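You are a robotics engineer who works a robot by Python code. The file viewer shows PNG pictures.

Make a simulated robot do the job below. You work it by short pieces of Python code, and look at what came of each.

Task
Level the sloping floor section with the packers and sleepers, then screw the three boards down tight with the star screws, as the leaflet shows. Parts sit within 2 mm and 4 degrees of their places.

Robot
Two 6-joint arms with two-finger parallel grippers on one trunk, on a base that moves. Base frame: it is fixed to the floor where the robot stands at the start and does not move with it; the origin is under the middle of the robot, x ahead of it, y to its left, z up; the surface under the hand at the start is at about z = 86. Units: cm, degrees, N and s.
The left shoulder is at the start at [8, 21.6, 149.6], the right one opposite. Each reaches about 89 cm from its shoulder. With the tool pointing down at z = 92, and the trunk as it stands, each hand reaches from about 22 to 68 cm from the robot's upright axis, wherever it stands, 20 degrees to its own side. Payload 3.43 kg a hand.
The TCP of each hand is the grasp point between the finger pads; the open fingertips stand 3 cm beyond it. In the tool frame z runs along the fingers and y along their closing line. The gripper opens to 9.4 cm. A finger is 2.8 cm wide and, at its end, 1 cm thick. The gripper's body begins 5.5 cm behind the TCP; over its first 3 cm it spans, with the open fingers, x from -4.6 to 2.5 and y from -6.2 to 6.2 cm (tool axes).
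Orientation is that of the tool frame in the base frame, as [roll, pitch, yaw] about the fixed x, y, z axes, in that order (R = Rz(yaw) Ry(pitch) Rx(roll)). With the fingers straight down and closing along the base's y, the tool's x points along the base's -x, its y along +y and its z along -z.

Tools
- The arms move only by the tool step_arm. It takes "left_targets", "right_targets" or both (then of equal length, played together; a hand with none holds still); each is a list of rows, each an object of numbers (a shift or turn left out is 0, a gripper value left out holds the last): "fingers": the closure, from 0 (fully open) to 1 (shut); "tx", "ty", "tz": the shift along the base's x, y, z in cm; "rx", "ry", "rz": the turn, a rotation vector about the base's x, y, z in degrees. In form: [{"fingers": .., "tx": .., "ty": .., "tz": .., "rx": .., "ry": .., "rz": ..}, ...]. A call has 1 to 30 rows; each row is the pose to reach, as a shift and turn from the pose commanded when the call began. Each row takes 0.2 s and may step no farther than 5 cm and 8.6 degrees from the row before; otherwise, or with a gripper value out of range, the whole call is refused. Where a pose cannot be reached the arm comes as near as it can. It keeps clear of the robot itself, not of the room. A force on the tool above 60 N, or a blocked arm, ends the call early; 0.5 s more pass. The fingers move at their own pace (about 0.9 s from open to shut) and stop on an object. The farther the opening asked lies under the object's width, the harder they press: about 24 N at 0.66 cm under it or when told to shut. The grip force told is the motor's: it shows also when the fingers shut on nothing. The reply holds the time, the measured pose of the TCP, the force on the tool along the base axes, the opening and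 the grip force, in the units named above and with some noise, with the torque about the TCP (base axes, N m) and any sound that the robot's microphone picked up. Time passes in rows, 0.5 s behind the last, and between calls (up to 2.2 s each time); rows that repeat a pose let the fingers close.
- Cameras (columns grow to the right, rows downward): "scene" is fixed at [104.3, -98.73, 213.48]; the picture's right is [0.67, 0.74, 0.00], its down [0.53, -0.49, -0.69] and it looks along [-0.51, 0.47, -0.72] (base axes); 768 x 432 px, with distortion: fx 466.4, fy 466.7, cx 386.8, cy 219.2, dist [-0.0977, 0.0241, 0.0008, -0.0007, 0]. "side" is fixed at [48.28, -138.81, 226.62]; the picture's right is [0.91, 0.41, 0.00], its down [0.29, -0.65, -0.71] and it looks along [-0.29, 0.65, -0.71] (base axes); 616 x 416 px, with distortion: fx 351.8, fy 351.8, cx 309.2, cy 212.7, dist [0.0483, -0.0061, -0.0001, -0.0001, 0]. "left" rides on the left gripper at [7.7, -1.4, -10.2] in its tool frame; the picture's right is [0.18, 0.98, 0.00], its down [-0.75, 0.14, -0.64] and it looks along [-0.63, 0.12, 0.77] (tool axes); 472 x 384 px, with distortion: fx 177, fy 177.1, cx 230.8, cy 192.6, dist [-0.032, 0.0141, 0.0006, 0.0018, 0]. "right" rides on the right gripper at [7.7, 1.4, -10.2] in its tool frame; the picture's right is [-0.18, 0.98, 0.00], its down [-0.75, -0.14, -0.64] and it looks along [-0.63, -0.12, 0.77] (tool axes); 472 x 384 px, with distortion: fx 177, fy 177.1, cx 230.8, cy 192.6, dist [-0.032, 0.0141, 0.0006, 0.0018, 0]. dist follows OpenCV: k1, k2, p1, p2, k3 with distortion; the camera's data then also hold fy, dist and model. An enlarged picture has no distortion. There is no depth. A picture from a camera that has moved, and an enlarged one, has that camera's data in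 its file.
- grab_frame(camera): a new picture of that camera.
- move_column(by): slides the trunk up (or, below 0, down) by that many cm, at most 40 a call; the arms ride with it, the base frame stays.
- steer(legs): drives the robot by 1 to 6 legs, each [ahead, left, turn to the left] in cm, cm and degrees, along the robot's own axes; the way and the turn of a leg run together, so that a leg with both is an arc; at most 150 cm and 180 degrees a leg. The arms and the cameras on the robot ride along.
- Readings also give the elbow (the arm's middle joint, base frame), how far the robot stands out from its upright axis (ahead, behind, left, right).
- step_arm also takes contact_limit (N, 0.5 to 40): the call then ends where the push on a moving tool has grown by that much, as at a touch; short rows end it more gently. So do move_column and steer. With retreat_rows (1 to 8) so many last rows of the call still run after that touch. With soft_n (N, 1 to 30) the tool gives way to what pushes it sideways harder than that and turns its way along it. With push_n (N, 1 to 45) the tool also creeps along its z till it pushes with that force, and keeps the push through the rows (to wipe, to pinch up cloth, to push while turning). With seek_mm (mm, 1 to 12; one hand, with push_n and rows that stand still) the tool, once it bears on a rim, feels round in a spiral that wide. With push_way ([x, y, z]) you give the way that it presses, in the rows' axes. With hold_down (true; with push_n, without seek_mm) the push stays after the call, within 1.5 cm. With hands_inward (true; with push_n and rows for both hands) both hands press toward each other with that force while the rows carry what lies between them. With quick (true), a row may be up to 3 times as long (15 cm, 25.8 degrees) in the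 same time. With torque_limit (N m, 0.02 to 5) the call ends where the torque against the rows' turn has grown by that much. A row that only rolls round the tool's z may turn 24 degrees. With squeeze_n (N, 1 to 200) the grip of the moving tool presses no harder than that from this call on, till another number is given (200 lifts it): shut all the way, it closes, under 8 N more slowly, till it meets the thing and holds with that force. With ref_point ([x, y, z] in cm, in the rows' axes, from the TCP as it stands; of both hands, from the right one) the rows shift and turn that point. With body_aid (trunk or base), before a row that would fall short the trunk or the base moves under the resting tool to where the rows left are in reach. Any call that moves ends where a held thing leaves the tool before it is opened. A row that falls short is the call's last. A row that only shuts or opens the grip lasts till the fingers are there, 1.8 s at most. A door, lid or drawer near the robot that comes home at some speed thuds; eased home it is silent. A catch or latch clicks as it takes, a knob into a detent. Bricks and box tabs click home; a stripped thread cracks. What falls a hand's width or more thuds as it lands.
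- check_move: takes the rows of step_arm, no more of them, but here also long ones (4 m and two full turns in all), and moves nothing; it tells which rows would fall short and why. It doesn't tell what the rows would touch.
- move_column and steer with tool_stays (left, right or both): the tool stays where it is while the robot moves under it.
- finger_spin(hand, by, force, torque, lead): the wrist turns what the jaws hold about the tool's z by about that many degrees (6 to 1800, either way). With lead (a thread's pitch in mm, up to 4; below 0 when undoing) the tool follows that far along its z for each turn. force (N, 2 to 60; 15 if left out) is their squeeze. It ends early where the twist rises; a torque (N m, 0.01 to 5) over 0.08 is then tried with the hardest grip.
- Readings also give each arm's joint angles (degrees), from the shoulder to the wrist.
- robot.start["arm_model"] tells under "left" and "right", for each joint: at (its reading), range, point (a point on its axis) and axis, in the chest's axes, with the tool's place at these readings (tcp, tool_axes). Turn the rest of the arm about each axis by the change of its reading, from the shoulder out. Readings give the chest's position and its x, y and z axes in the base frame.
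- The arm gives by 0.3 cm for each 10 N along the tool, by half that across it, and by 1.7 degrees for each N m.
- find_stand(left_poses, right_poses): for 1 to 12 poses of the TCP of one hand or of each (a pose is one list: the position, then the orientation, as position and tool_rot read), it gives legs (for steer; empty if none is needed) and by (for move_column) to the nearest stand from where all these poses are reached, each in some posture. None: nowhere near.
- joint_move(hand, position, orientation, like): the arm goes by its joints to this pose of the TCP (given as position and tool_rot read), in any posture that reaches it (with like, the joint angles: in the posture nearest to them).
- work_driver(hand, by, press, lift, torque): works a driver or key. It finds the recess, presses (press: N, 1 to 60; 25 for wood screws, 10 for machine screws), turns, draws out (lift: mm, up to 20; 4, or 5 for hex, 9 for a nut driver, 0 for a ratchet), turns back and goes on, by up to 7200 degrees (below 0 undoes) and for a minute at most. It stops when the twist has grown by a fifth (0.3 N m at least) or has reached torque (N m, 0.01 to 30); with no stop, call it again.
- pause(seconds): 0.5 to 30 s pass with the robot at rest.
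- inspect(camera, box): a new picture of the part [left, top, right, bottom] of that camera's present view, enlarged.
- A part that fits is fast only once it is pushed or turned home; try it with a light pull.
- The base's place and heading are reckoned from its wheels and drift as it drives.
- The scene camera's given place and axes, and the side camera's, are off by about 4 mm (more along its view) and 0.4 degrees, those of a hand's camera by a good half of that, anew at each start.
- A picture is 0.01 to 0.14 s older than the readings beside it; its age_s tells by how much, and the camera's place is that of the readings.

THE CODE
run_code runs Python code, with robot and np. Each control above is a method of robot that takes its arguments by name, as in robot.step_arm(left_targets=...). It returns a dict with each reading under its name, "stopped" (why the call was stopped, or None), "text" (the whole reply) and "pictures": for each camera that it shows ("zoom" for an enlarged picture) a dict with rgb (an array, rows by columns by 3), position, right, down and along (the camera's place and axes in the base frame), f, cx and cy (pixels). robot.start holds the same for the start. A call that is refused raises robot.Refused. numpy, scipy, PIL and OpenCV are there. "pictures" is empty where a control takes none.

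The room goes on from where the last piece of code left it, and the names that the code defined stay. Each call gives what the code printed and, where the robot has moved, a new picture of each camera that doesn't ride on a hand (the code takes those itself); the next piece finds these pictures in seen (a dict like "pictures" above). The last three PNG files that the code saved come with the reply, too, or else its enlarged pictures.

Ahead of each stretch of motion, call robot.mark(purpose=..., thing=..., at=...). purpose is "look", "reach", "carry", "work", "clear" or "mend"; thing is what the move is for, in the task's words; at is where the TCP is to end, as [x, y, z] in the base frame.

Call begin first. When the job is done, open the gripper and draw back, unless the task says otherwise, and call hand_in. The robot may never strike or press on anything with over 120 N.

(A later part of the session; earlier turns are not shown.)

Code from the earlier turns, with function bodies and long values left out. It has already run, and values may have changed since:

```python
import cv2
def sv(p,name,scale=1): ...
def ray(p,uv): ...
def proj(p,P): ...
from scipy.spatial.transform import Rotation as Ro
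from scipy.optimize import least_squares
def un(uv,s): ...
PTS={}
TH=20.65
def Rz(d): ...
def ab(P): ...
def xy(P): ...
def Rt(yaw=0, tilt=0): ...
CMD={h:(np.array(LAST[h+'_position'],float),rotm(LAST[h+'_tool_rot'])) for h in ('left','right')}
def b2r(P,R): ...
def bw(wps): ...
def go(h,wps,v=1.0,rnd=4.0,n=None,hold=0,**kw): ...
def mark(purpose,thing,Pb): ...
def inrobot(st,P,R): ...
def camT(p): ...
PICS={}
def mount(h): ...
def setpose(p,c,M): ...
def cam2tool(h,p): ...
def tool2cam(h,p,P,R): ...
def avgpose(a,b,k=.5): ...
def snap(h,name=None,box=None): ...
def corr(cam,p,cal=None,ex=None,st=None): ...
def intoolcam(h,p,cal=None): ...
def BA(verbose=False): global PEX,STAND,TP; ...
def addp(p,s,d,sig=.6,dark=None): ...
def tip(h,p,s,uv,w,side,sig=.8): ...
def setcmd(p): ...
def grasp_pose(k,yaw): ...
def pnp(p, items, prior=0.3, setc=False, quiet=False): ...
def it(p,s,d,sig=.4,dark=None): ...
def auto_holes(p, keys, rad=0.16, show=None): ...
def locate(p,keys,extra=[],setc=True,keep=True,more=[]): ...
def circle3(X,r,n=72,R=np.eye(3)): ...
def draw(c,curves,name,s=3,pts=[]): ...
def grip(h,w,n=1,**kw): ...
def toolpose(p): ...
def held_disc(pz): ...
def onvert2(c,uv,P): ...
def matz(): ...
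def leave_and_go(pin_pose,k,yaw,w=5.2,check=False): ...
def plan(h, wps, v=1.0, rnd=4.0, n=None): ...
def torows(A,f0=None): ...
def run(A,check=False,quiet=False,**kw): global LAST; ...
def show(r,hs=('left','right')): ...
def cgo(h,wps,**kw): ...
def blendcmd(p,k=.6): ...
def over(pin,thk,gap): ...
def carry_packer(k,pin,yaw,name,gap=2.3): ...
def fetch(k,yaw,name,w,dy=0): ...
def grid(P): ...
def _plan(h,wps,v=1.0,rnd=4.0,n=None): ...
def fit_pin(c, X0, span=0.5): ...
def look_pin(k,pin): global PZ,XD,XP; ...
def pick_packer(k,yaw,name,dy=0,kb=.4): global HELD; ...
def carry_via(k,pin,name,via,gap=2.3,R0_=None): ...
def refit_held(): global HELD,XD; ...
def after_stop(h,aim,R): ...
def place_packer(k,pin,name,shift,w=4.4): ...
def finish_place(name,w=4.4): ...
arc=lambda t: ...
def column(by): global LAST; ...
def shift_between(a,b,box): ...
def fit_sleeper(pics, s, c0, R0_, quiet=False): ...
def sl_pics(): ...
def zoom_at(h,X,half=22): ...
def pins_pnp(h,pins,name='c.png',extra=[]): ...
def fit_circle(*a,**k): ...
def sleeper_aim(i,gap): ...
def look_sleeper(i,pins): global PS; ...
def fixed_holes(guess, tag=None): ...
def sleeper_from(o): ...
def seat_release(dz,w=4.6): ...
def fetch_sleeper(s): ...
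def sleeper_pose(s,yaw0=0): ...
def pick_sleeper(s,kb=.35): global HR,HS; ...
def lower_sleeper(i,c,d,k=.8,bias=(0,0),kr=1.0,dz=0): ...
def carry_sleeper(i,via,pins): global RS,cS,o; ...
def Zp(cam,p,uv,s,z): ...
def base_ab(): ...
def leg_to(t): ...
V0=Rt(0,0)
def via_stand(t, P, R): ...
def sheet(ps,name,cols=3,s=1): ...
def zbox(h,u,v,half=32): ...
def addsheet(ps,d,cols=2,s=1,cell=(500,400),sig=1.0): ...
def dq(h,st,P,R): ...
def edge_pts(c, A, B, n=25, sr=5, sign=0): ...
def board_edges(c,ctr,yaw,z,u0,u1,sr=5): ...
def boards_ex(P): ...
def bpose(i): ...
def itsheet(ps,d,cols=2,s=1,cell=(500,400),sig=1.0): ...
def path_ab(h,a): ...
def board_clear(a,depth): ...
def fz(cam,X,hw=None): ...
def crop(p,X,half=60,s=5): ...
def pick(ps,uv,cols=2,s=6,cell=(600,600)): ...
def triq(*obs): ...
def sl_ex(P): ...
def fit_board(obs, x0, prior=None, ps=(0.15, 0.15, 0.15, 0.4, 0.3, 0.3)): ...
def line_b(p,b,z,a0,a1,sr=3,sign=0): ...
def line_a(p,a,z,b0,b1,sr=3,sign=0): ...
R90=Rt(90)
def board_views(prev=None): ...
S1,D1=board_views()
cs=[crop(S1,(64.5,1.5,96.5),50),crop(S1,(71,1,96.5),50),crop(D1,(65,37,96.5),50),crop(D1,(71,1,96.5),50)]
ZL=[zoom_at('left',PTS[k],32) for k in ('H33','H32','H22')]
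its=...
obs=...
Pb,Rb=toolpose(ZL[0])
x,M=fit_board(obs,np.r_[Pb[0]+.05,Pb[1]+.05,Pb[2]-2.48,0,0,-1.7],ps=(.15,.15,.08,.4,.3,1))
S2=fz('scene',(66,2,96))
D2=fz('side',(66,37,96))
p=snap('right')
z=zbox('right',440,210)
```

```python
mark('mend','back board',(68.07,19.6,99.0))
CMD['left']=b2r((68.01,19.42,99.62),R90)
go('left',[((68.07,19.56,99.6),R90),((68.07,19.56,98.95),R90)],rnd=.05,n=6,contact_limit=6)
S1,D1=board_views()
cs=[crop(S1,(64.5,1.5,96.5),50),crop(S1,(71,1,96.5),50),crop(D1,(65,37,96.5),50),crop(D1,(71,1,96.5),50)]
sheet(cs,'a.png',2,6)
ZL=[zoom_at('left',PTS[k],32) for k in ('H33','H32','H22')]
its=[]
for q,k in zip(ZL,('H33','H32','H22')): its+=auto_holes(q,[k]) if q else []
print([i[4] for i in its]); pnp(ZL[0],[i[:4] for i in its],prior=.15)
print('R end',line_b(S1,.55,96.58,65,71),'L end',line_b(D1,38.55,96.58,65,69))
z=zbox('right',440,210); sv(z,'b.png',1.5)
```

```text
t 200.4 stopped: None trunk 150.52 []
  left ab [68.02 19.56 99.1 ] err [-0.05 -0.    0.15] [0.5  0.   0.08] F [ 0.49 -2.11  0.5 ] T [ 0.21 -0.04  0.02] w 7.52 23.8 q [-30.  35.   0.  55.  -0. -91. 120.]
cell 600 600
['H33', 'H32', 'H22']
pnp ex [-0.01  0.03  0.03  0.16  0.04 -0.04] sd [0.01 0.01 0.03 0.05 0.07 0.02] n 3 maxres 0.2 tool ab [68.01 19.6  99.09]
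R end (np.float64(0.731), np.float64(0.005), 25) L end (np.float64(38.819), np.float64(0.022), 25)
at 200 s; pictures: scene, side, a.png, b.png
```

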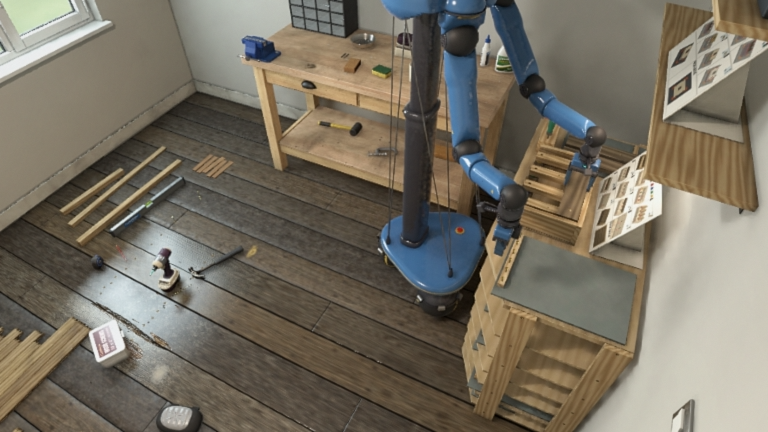

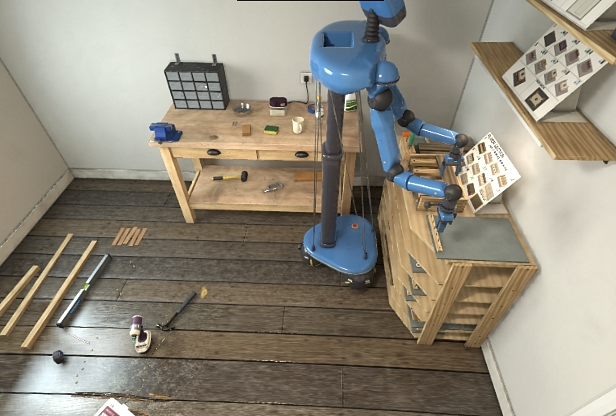

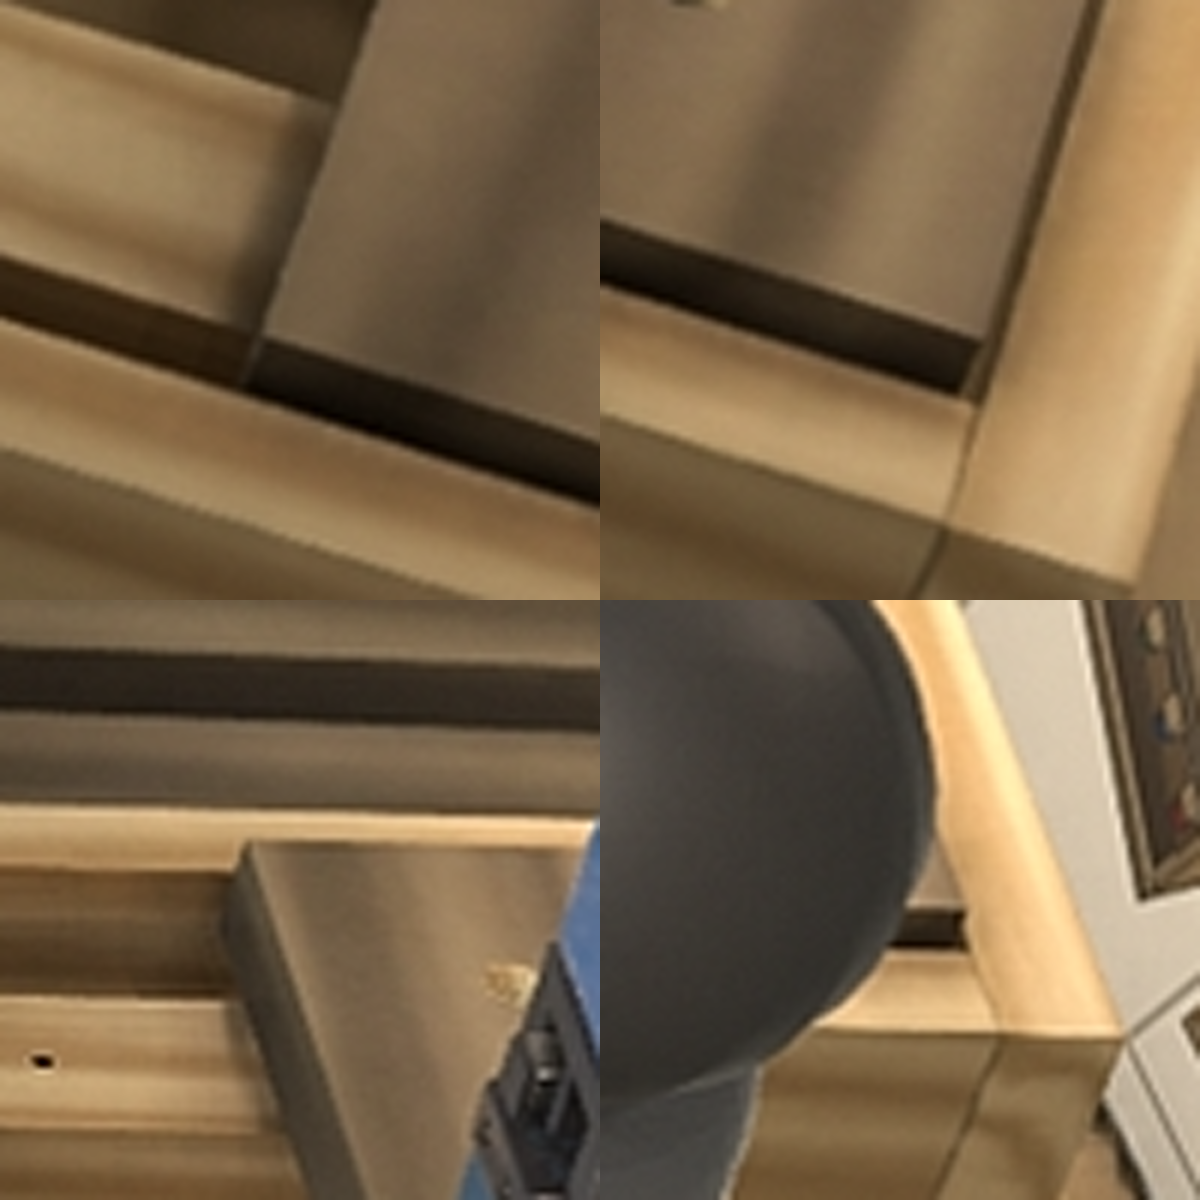

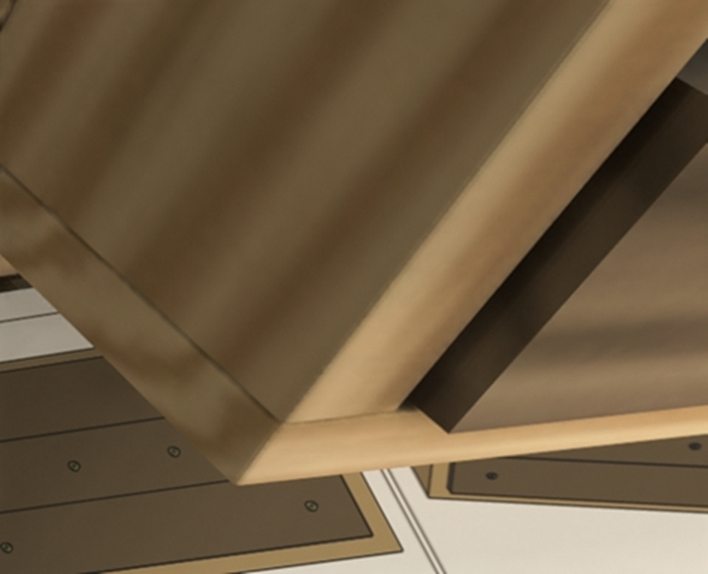

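```python
obs=[(pick(cs,(985,345)),(3.75,-19,0)),(pick(cs,(964,911)),(3.75,-19,0)),(pick(cs,(265,339)),(-3.75,-19,0)),(pick(cs,(247,841)),(-3.75,19,0)),(pick(cs,(220,927)),(-3.75,19,-1.8)),((z,un((450,432),1.5)),(3.75,-19,0))]
Pb,Rb=toolpose(ZL[0])
print('frBR right cam',Zp('right',z,(239,484),1.5,95.92),'inner',Zp('right',z,(400,409),1.5,95.92))
x,M=fit_board(obs[:-1],np.r_[Pb[0]+.05,Pb[1]+.05,Pb[2]-2.48,0,0,0],ps=(.15,.15,.08,.4,.3,1))
for L_ in [(3.75,-19,-1.8),(-3.75,-19,-1.8),(3.75,19,-1.8),(-3.75,19,-1.8),(0,15,0),(0,-15,0)]: print(L_,x[:3]+M@np.array(L_))
print('back wall inner',line_a(S1,72.0,95.92,2,12,sr=2))
```

```text
frBR right cam [73.99 -1.21 95.92] inner [72.11  0.62 95.92]
board [68.07 19.7  96.57 -0.03  0.01  0.03] sd [0.02 0.06 0.05 0.06 0.23 0.07] res [-0.7 -0.9  0.8  1.   0.4  0.1 -0.4  0.1  0.3 -0.3]
(3.75, -19, -1.8) [71.81  0.7  94.76]
(-3.75, -19, -1.8) [64.31  0.71 94.76]
(3.75, 19, -1.8) [71.83 38.7  94.78]
(-3.75, 19, -1.8) [64.33 38.71 94.78]
(0, 15, 0) [68.08 34.7  96.58]
(0, -15, 0) [68.06  4.7  96.56]
back wall inner (np.float64(72.03), np.float64(0.009), 25)
at 200 s; pictures: none, as the robot has not moved
```

```python
mark('carry','back board',(68.13,19.5,99.05))
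go('left',[((68.15,19.42,99.02),R90)],n=2)
S1,D1=board_views()
print('R end',line_b(S1,.6,96.57,65,71),'L end',line_b(D1,38.65,96.58,65,69),'front edge',line_a(S1,64.35,96.57,1,12),line_a(D1,64.35,96.57,30,38))
ZL=[zoom_at('left',PTS[k],32) for k in ('H33','H32','H22')]
its=[]
for q,k in zip(ZL,('H33','H32','H22')): its+=auto_holes(q,[k]) if q else []
print([i[4] for i in its]); pnp(ZL[0],[i[:4] for i in its],prior=.15)
```

```text
t 200.9 stopped: None trunk 150.43 []
  left ab [68.06 19.56 99.1 ] err [-0.09  0.14  0.08] [0.4  0.   0.18] F [-1.4  -1.72  0.1 ] T [ 0.18 -0.1   0.13] w 7.52 23.8 q [-30.  36.   0.  55.  -0. -91. 120.]
R end (np.float64(0.744), np.float64(0.006), 25) L end (np.float64(38.826), np.float64(0.025), 25) front edge (np.float64(64.282), np.float64(0.017), 25) (np.float64(64.346), np.float64(0.006), 25)
['H33', 'H32', 'H22']
pnp ex [ 0.    0.06 -0.03 -0.02  0.04 -0.03] sd [0.01 0.01 0.03 0.05 0.07 0.02] n 3 maxres 0.2 tool ab [68.05 19.62 99.1 ]
at 201 s; pictures: scene, side, 583_zoom.png, 585_zoom.png, 587_zoom.png
```

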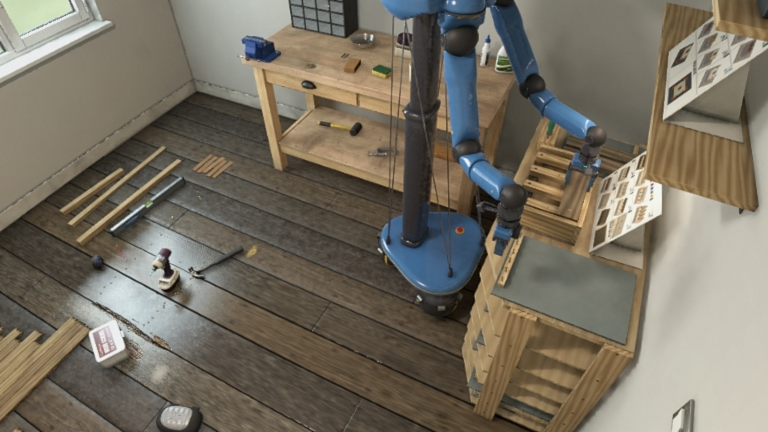

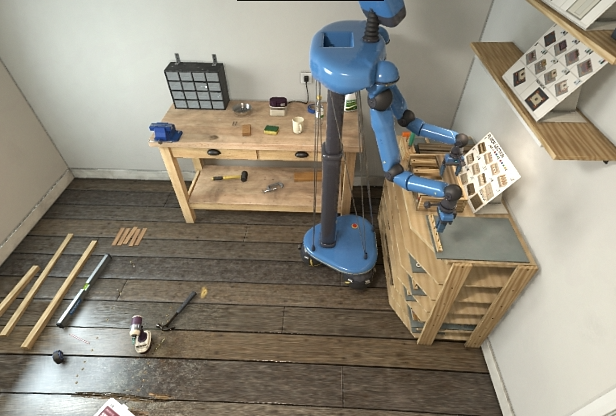

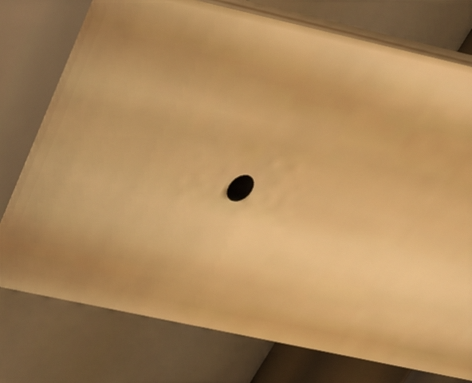

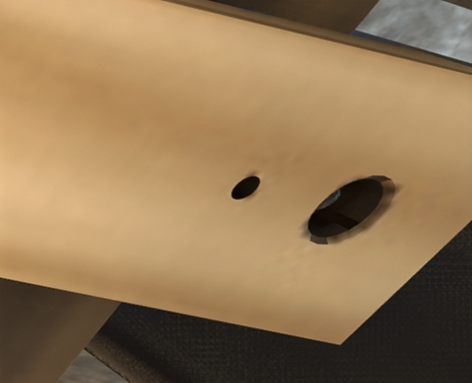

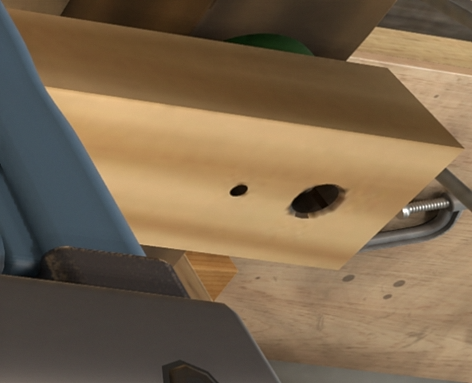

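```python
go('left',[((68.2,19.30,99.08),Rt(90.5))],n=2)
S1,D1=board_views()
print('R end',line_b(S1,.6,96.57,65,71),'L end',line_b(D1,38.65,96.58,65,69),'front edge',line_a(S1,64.35,96.57,1,12),line_a(D1,64.35,96.57,30,38))
ZL=[zoom_at('left',PTS[k],32) for k in ('H33','H32','H22')]
its=[]
for q,k in zip(ZL,('H33','H32','H22')): its+=auto_holes(q,[k]) if q else []
print([i[4] for i in its]); pnp(ZL[0],[i[:4] for i in its],prior=.15)
sv(S1,'a.png',1)
```

```text
t 202.1 stopped: None trunk 150.4 []
  left ab [68.17 19.48 99.07] err [-0.03  0.18 -0.01] [ 0.2   0.1  -0.42] F [-2.9   1.09 -2.5 ] T [0.24 0.06 0.02] w 7.52 24.2 q [-30.  36.   0.  54.  -0. -90. 120.]
R end (np.float64(0.69), np.float64(0.004), 25) L end (np.float64(38.786), np.float64(0.032), 25) front edge (np.float64(64.439), np.float64(0.019), 25) (np.float64(64.479), np.float64(0.004), 25)
['H33', 'H32', 'H22']
pnp ex [-0.01  0.11 -0.03  0.05  0.03 -0.01] sd [0.01 0.01 0.03 0.05 0.07 0.02] n 3 maxres 0.1 tool ab [68.19 19.57 99.09]
at 202 s; pictures: scene, side, a.png
```

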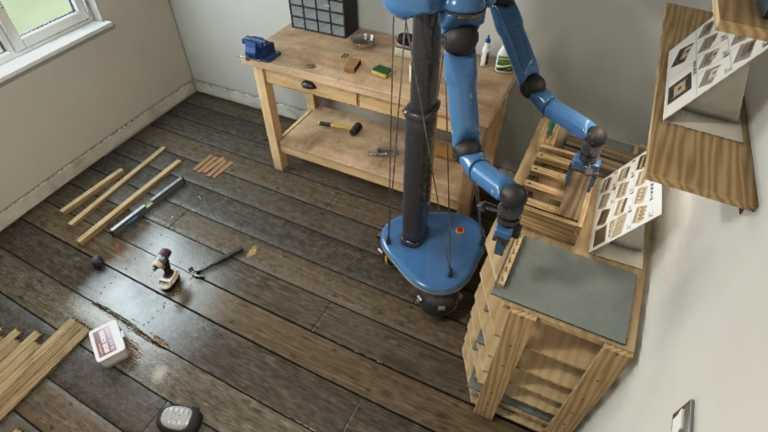

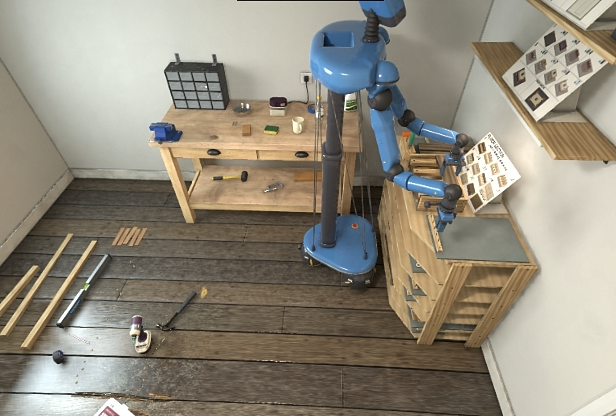

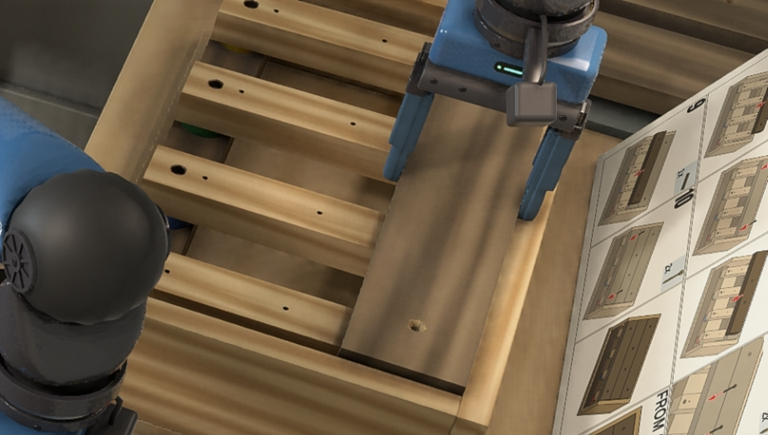

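```python
TS=fz('scene',(50.2,58.86,97)); TD_=fz('side',(50.2,58.86,97))
cs=[crop(TS,(50.2,58.86,97),75),crop(TD_,(50.2,58.86,97),75)]
sheet(cs,'a.png',2,5)
```

```text
cell 800 800
at 202 s; pictures: a.png
```

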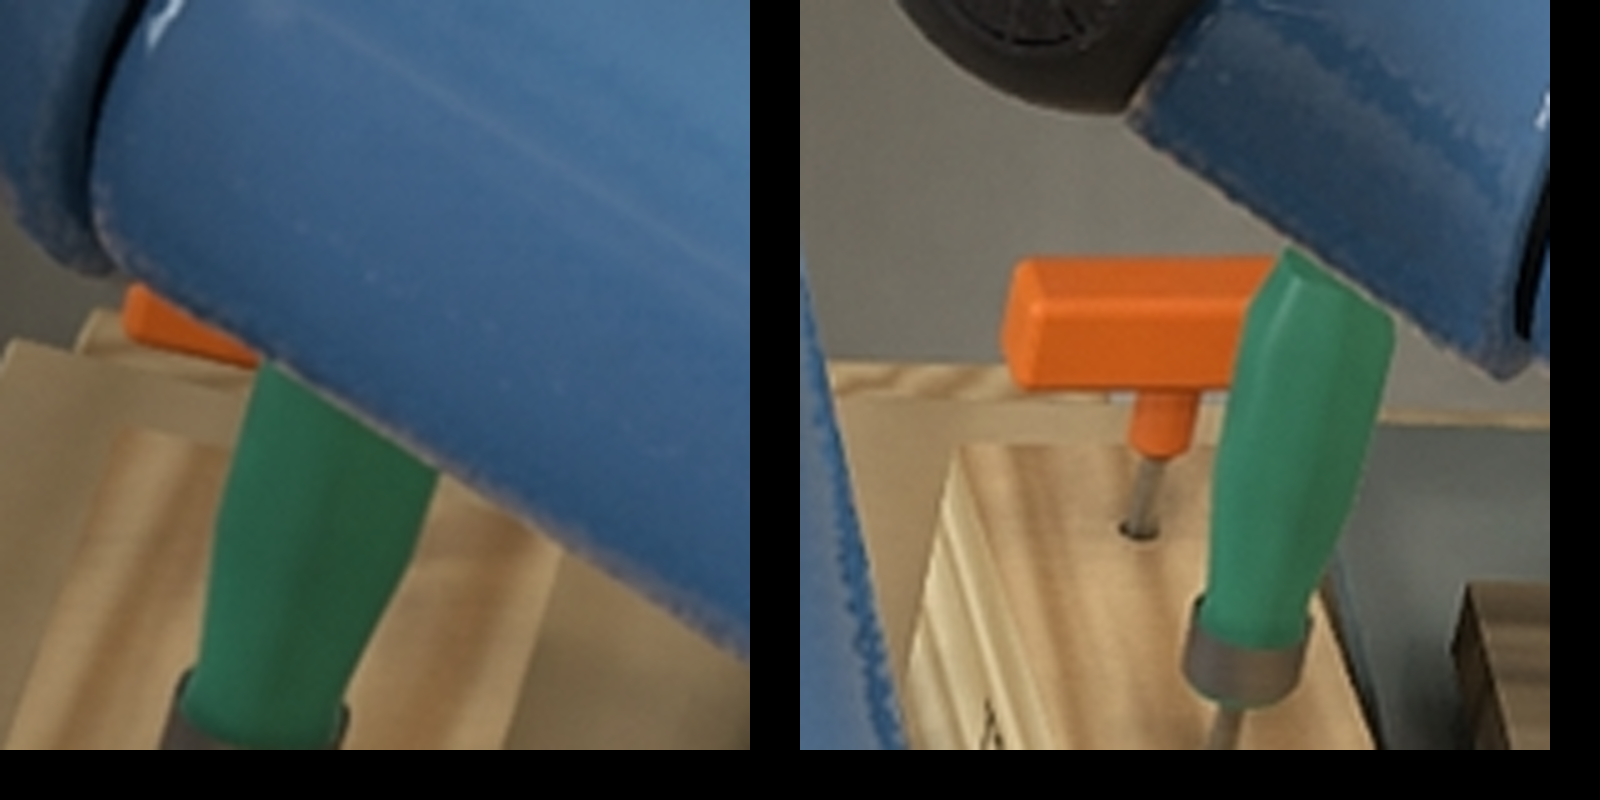

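```python
mark('clear','back board',(68.1,19.4,102.5))
go('left',[((68.11,19.36,99.1),Rt(90.3),8.4)],n=1,hold=1)
CMD['left']=b2r((68.13,19.45,99.1),Rt(90.2))
mark('reach','star driver',(50.0,58.95,102.5))
aL=plan('left',bw([((68.1,19.5,103),R90),((64,43,103.5),Rt(42),5.0),((59.5,58.9,103.3),Rt(4)),((50.0,58.95,102.6),Rt(2.5))]),1.0,5)
S6=ab(PTS['s6'])
aR=plan('right',bw([((S6[0],S6[1],95.3),V0)]),1.0,4,n=len(aL)//2)
print(len(aL),len(aR),min(np.hypot(P[0]-50.63,P[1]-49.9) for P,R in path_ab('left',aL)))
assert run({'left':aL,'right':aR},check=True)
run({'left':aL,'right':aR})
p=snap('left','LH'); sv(p,'a.png',2.5)
p=snap('right','RK'); sv(p,'b.png',2.5)
S1,D1=board_views(); sv(S1,'c.png',2)
```

```text
t 203.3 stopped: None trunk 150.4 []
  left ab [68.14 19.44 98.98] err [ 0.03  0.08 -0.12] [ 0.1   0.1  -0.22] F [-0.25  0.2   0.1 ] T [ 0.   -0.04  0.  ] w 8.4 0.0 q [-30.  36.   0.  54.  -0. -90. 120.]
16 8 9.047305765286952
t 206.8 stopped: None trunk 150.45 []
  left ab [ 50.12  58.89 102.59] err [ 0.12 -0.06 -0.01] [ 0.21 -0.29 -0.12] F [-0.2   0.61 -0.2 ] T [-0.02  0.01  0.02] w 5.02 0.1 q [  21.   -4.    0.  117.   -0. -113.  -18.]
  right ab [ 54.64 -30.62  95.56] err [-0.18 -0.45  0.26] [ 0.2   0.3  -0.12] F [-0.08 -0.5   0.5 ] T [0.01 0.02 0.02] w 2.03 0.1 q [ 45.  24.   0.  68.   0. -92. -45.]
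at 207 s; pictures: scene, side, a.png, b.png, c.png
```

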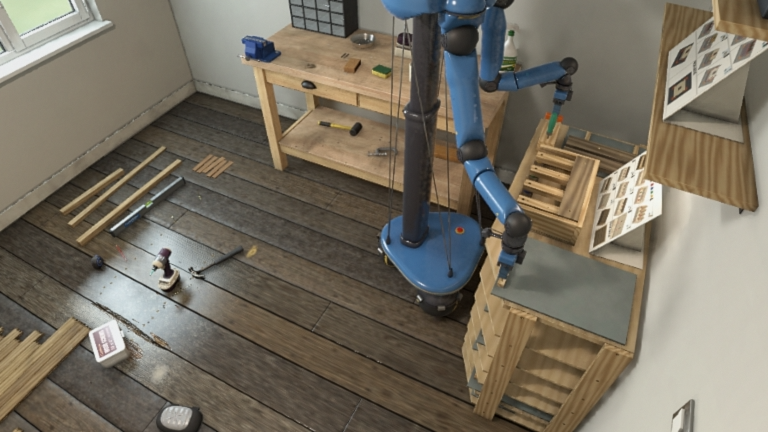

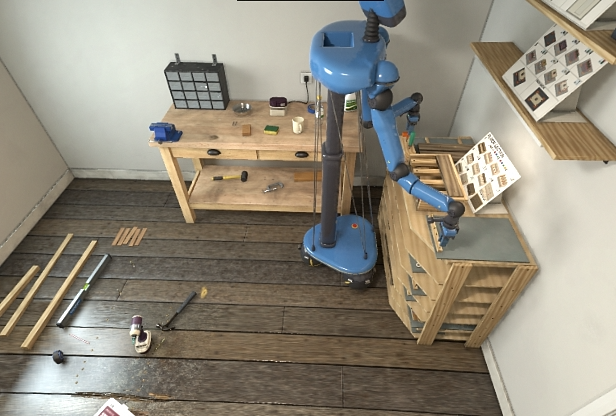

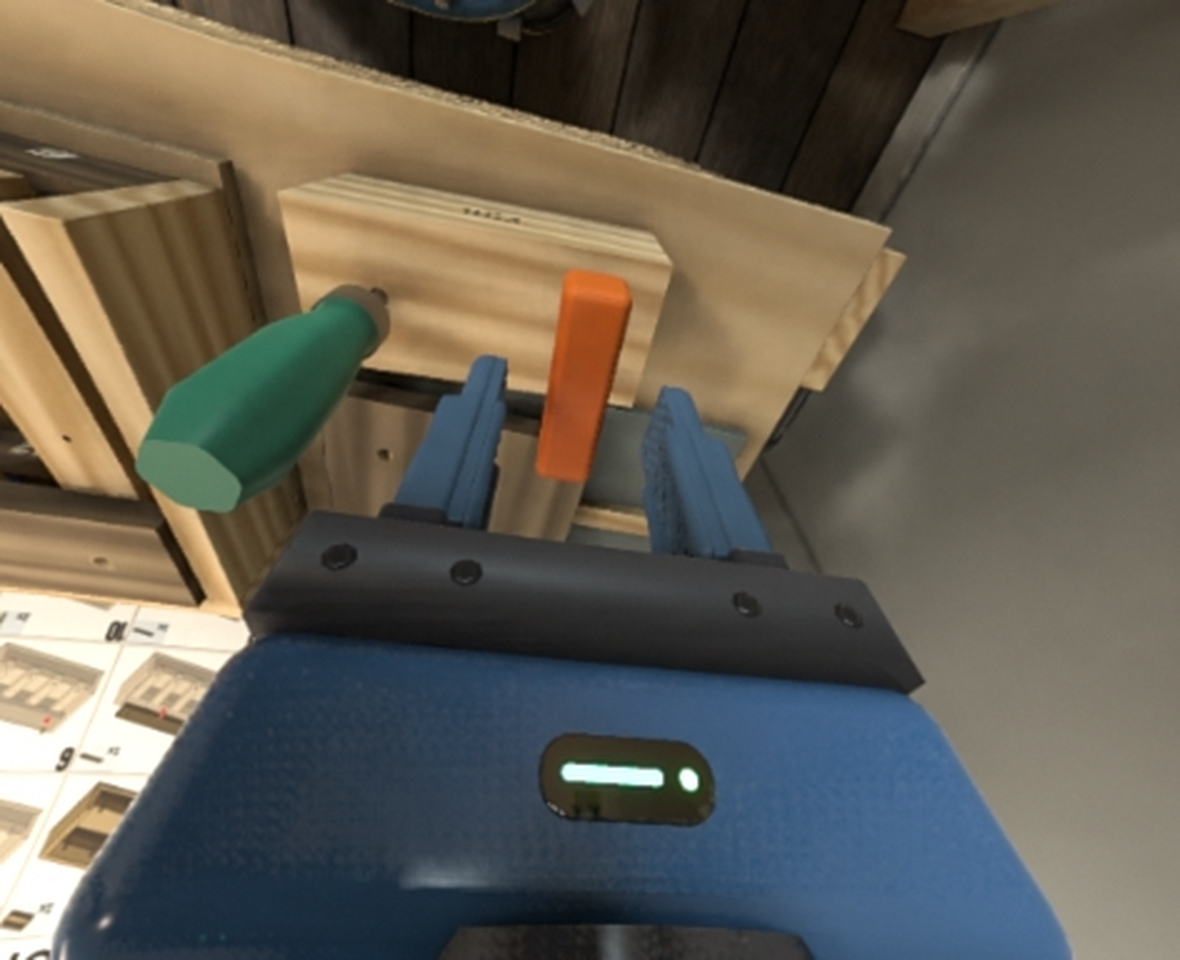

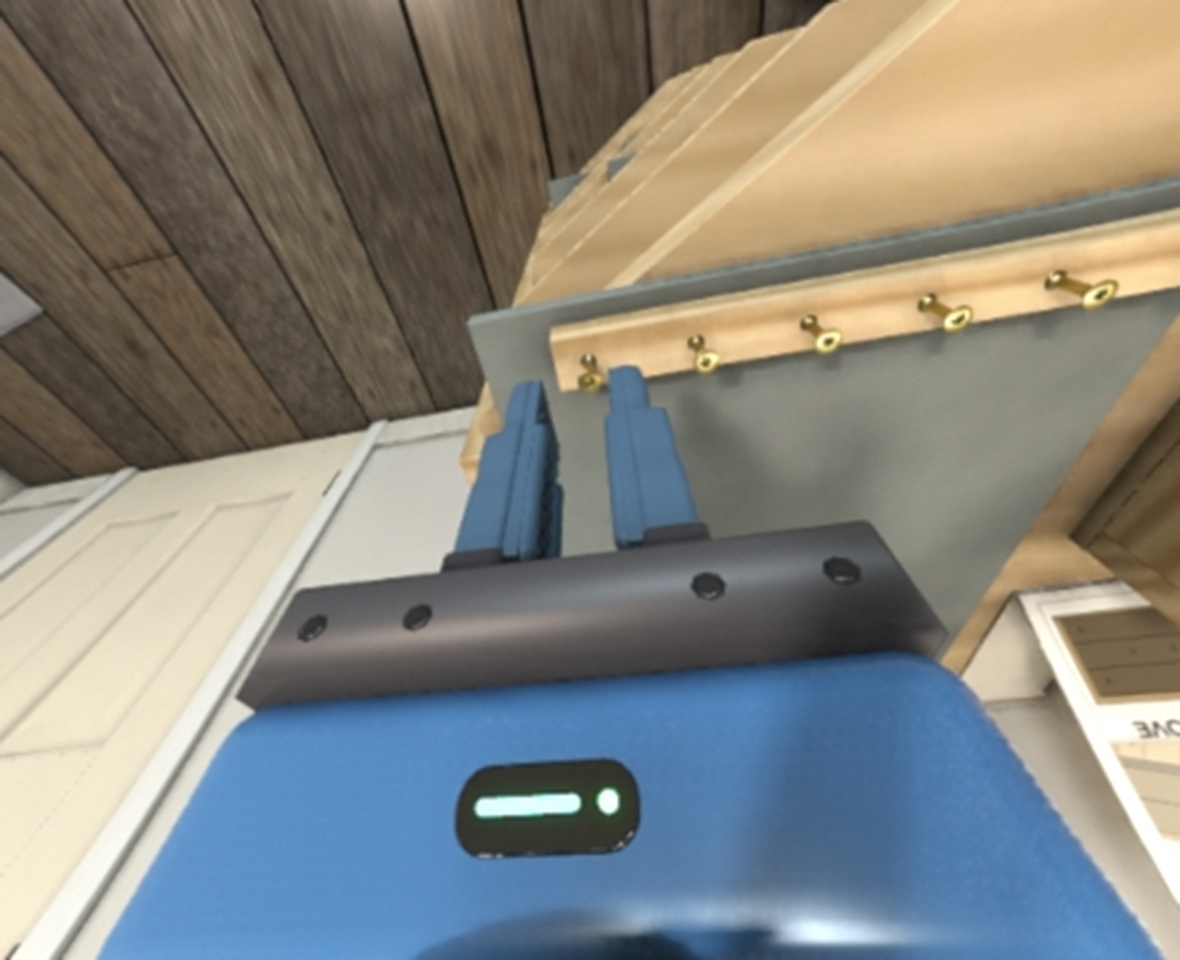

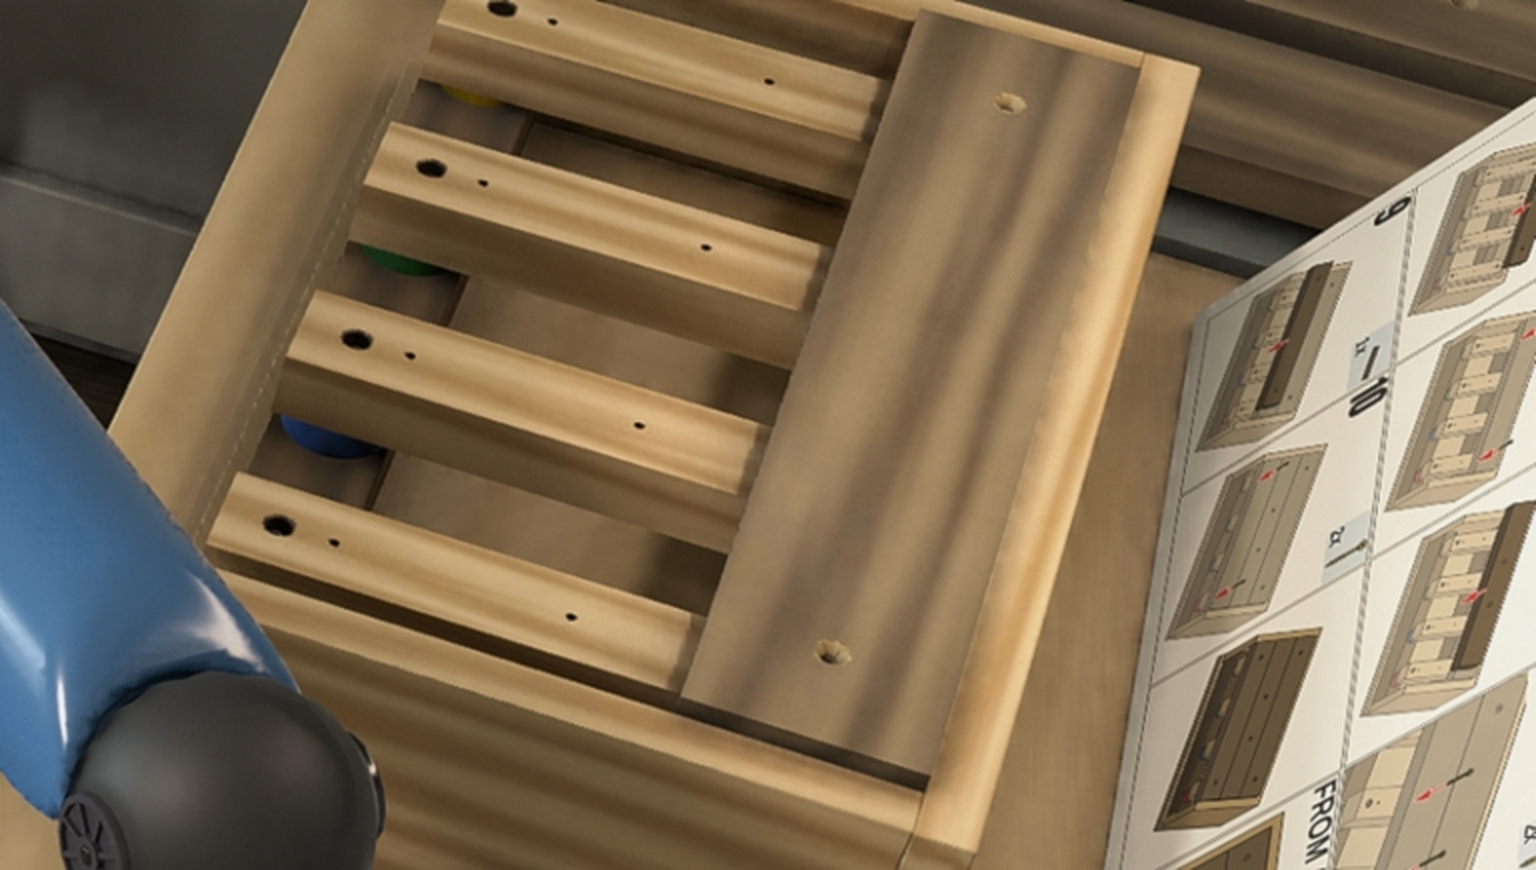

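```python
TZ=snap('left','LHz',[175,100,295,198]); sv(TZ,'a.png',2.5)
ZL=[zbox('left',197,86),zbox('left',153,181),zbox('left',35,178),zbox('left',40,224)]
sheet(ZL,'b.png',2)
ZR=[zbox('right',255,148),zbox('right',352,130),zbox('right',432,118)]
sheet(ZR,'c.png',2)
TS=fz('scene',(50.2,58.86,97))
```

```text
cell 500 400
cell 500 400
at 207 s; pictures: a.png, b.png, c.png
```

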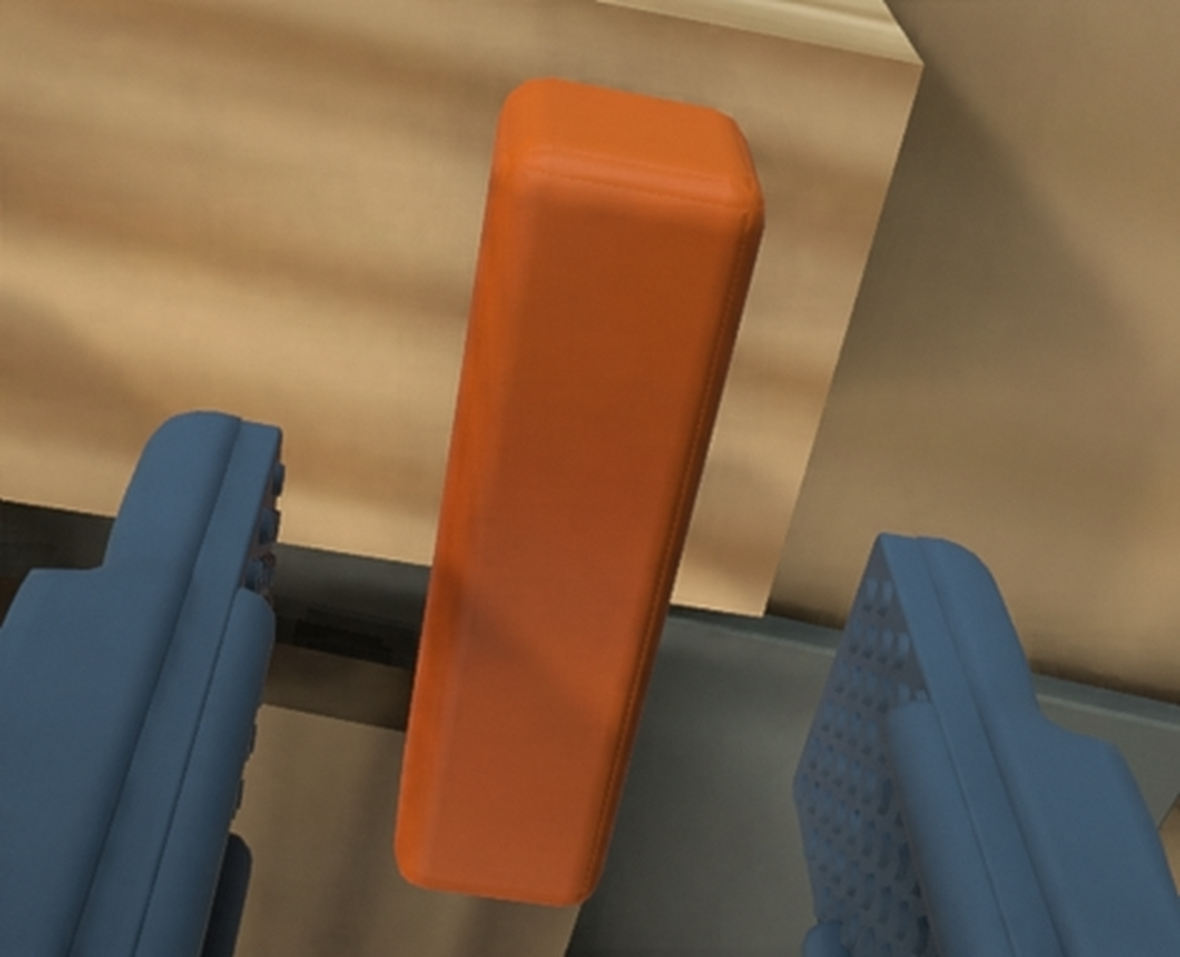

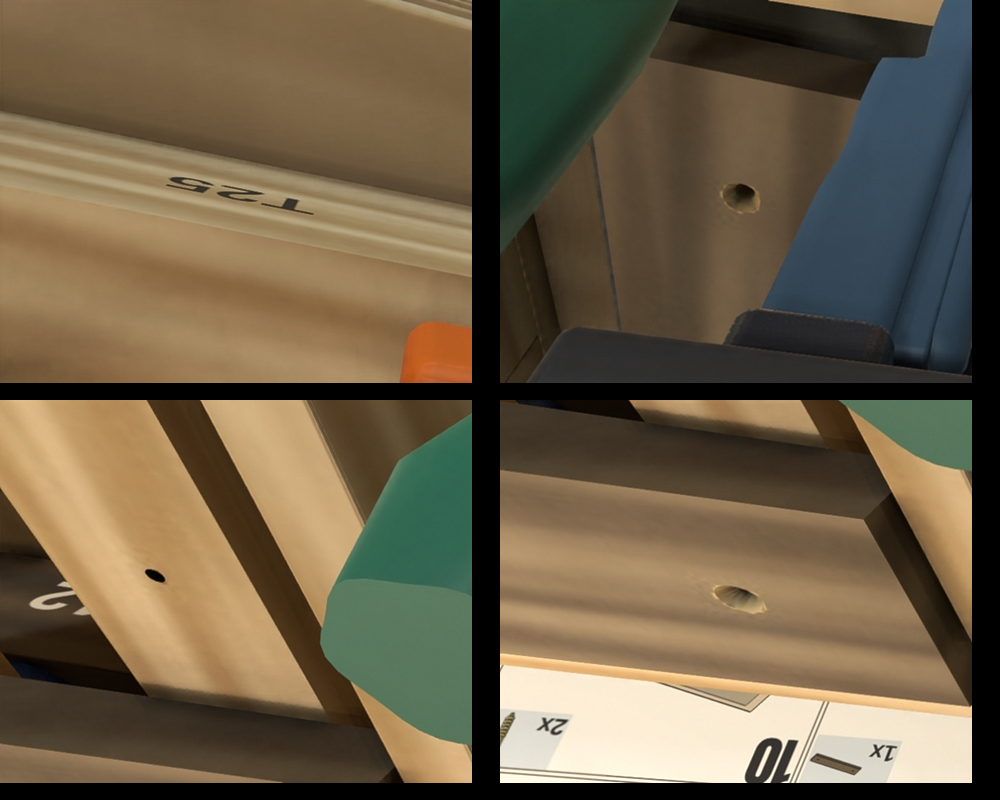

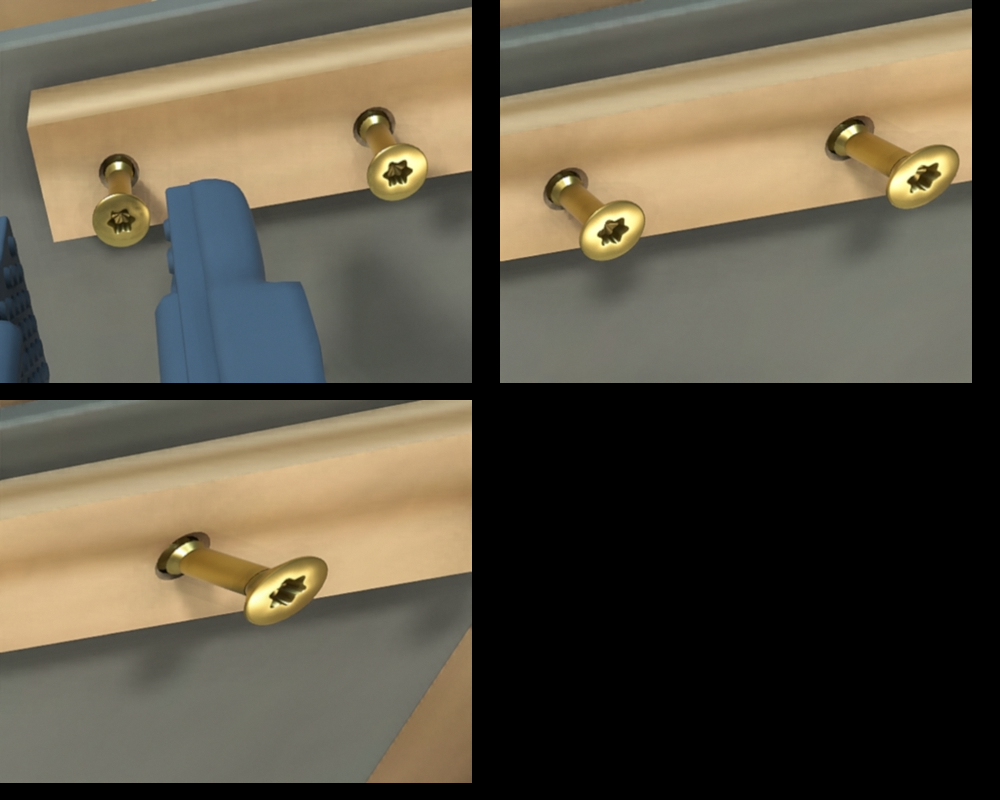

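```python
def orange_contour(p,minlen=30):
    rgb=p['rgb'].astype(np.float32); s=(rgb[...,0]-rgb[...,1])/(rgb[...,0]+rgb[...,1]+10); s=cv2.GaussianBlur(s,(0,0),.6)
    big=cv2.resize(s,None,fx=4,fy=4,interpolation=cv2.INTER_LINEAR); m=(big>.24).astype(np.uint8)
    cn,_=cv2.findContours(m,cv2.RETR_EXTERNAL,cv2.CHAIN_APPROX_NONE); c=max(cn,key=len)[:,0,:]
    return (c+.5)/4-.5
def rays(c,E):
    return np.array(c['position'],float),np.array([ray(c,e)[1] for e in E])
def raybox(o,D,h):
    # distance of rays (box axes) from a box of half sizes h; negative inside
    t0=-(o@D.T); ts=t0[:,None]+np.linspace(-5,5,401)[None]; Q=o+D[:,None,:]*ts[...,None]; q=np.abs(Q)-h
    return (np.linalg.norm(np.maximum(q,0),axis=2)+np.minimum(q.max(2),0)).min(1)
pnp(TZ,itsheet(ZL,{'bo1n':(740,198)})+[(ZL[2],xy((60.5,34.55,94.78)),np.array([155,176.]),1.0)],prior=.1)
addsheet(ZL,{'bo1n':(740,198)})
views=[]
for p_,n in ((PICS['LA1'],80),(TZ,80),(TD_,60)):
    E=orange_contour(p_); E=E[np.linspace(0,len(E)-1,n).astype(int)]
    if p_ is TD_:
        u0,v0=proj(corr('side',TD_),xy((50.2,58.86,97)))[0]; E=E[(E[:,0]<u0+12)&~((E[:,1]>v0+1)&(E[:,0]>u0-11))]
    views.append((corr(p_['cam'],p_),E,.02 if p_ is not TD_ else .05))
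RV=[(*rays(c,E),s) for c,E,s in views]
def Tm(x): return Rz(TH+x[3])@Ro.from_euler('yx',x[4:6],degrees=True).as_matrix()
def resT(x):
    M=Tm(x); C=xy(x[:3]); h=np.array(x[6:9])/2-x[9]
    return np.concatenate([(raybox((o-C)@M,D@M,h)-x[9])/s for o,D,s in RV]+[x[4:6]/2])
s=least_squares(resT,np.array([50,58.95,98.7,2.5,0,0,7.2,1.9,2.0,.3]),loss='soft_l1',diff_step=None,x_scale=.1); print(s.x,np.sqrt(np.diag(np.linalg.inv(s.jac.T@s.jac))),np.abs(s.fun).max())
TF=s.x
cs=[crop(TS,(50.2,58.86,96),60),crop(TD_,(50.2,58.86,96),60)]
sheet(cs,'a.png',2,6)
```

```text
pnp ex [-0.03  0.07  0.08 -0.02 -0.02  0.02] sd [0.05 0.04 0.05 0.09 0.1  0.09] n 2 maxres 0.6 tool ab [ 50.14  58.92 102.74]
[50.09 58.9  98.34  2.8  -0.22 -0.03  7.6   2.17  2.27  0.39] [0.01 0.   0.01 0.06 0.27 0.21 0.02 0.01 0.03 0.02] 20.33803954603867
cell 800 800
at 207 s; pictures: a.png
```

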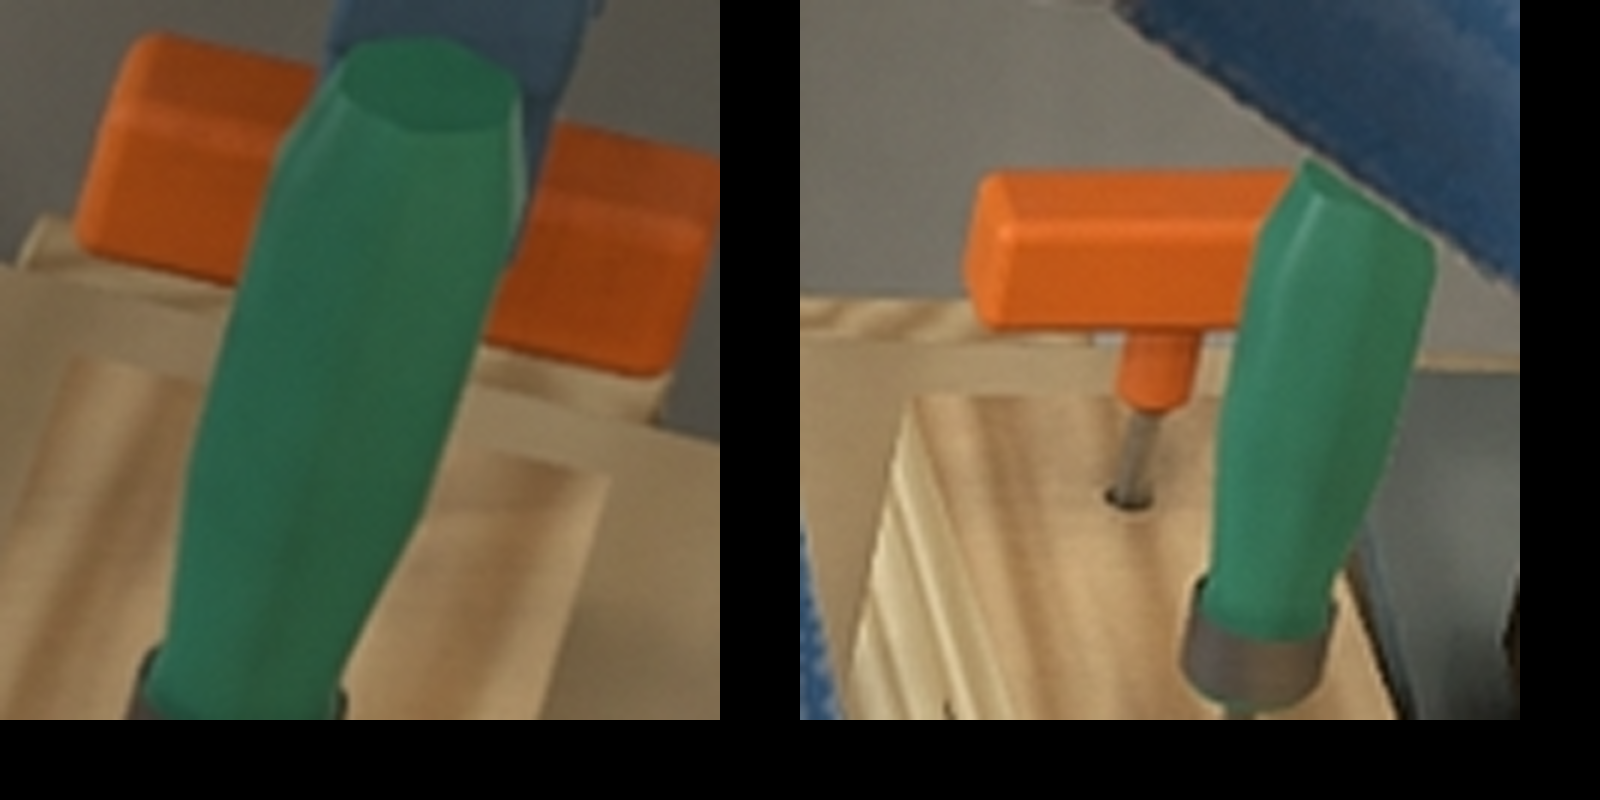

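```python
print('T hole',Zp('side',cs[1],(1129-800,497),6,93.0))
its=itsheet(ZR,{'s6':(121.3,220.5),'s5':(397,172.5),'s4':(612,231),'s3':(923,177),'s2':(286,591)})
pnp(ZR[0],its,prior=.2)
addsheet(ZR,{'s6':(121.3,220.5),'s5':(397,172.5),'s4':(612,231),'s3':(923,177),'s2':(286,591)})
blendcmd(ZR[0],.75); blendcmd(TZ,.7)
GT=np.array([50.09,58.9,96.5]); RT=Rt(2.8)
aL=plan('left',bw([((50.09,58.9,101),RT),(GT,RT)]),1,1)
aR=plan('right',bw([((S6[0],S6[1],94.2),V0),((S6[0],S6[1],92.5),V0)]),1,.5,n=len(aL))
aL=plan('left',bw([((50.09,58.9,101),RT),(GT,RT)]),1,1,n=len(aR))
print(len(aL),len(aR)); assert run({'left':aL,'right':aR},check=True)
mark('reach','star driver and star screw',GT)
run({'left':aL,'right':aR},contact_limit=6)
p=snap('left','LI'); sv(p,'a.png',2.5)
ZR=[zbox('right',240,168),zbox('right',305,160),zbox('right',395,140)]
sheet(ZR,'c.png',2)
```

```text
T hole [50.14 58.97 93.  ]
pnp ex [-0.06  0.12  0.03 -0.01 -0.    0.01] sd [0.03 0.02 0.04 0.14 0.19 0.08] n 5 maxres 0.8 tool ab [ 54.7  -30.47  95.63]
seen-cmd [-0.12 -0.3   0.33] [ 0.12  0.38 -0.11]
seen-cmd [ 0.14 -0.03  0.14] [ 0.23 -0.14 -0.09]
4 4
t 209.8 stopped: None trunk 150.45 []
  left ab [49.84 58.72 96.31] err [-0.25 -0.18 -0.19] [0.2  0.01 0.18] F [-0.1   0.57  0.2 ] T [-0.02  0.02  0.01] w 5.02 0.1 q [  21.   -6.    0.  107.   -0. -102.  -17.]
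  right ab [ 54.7  -30.35  92.36] err [-0.12 -0.18 -0.14] [-0.   -0.5  -0.02] F [ 0.09 -0.89 -1.  ] T [ 0.01 -0.   -0.02] w 2.03 0.0 q [ 45.  24.   0.  63.   0. -86. -45.]
cell 500 400
at 210 s; pictures: scene, side, a.png, c.png
```

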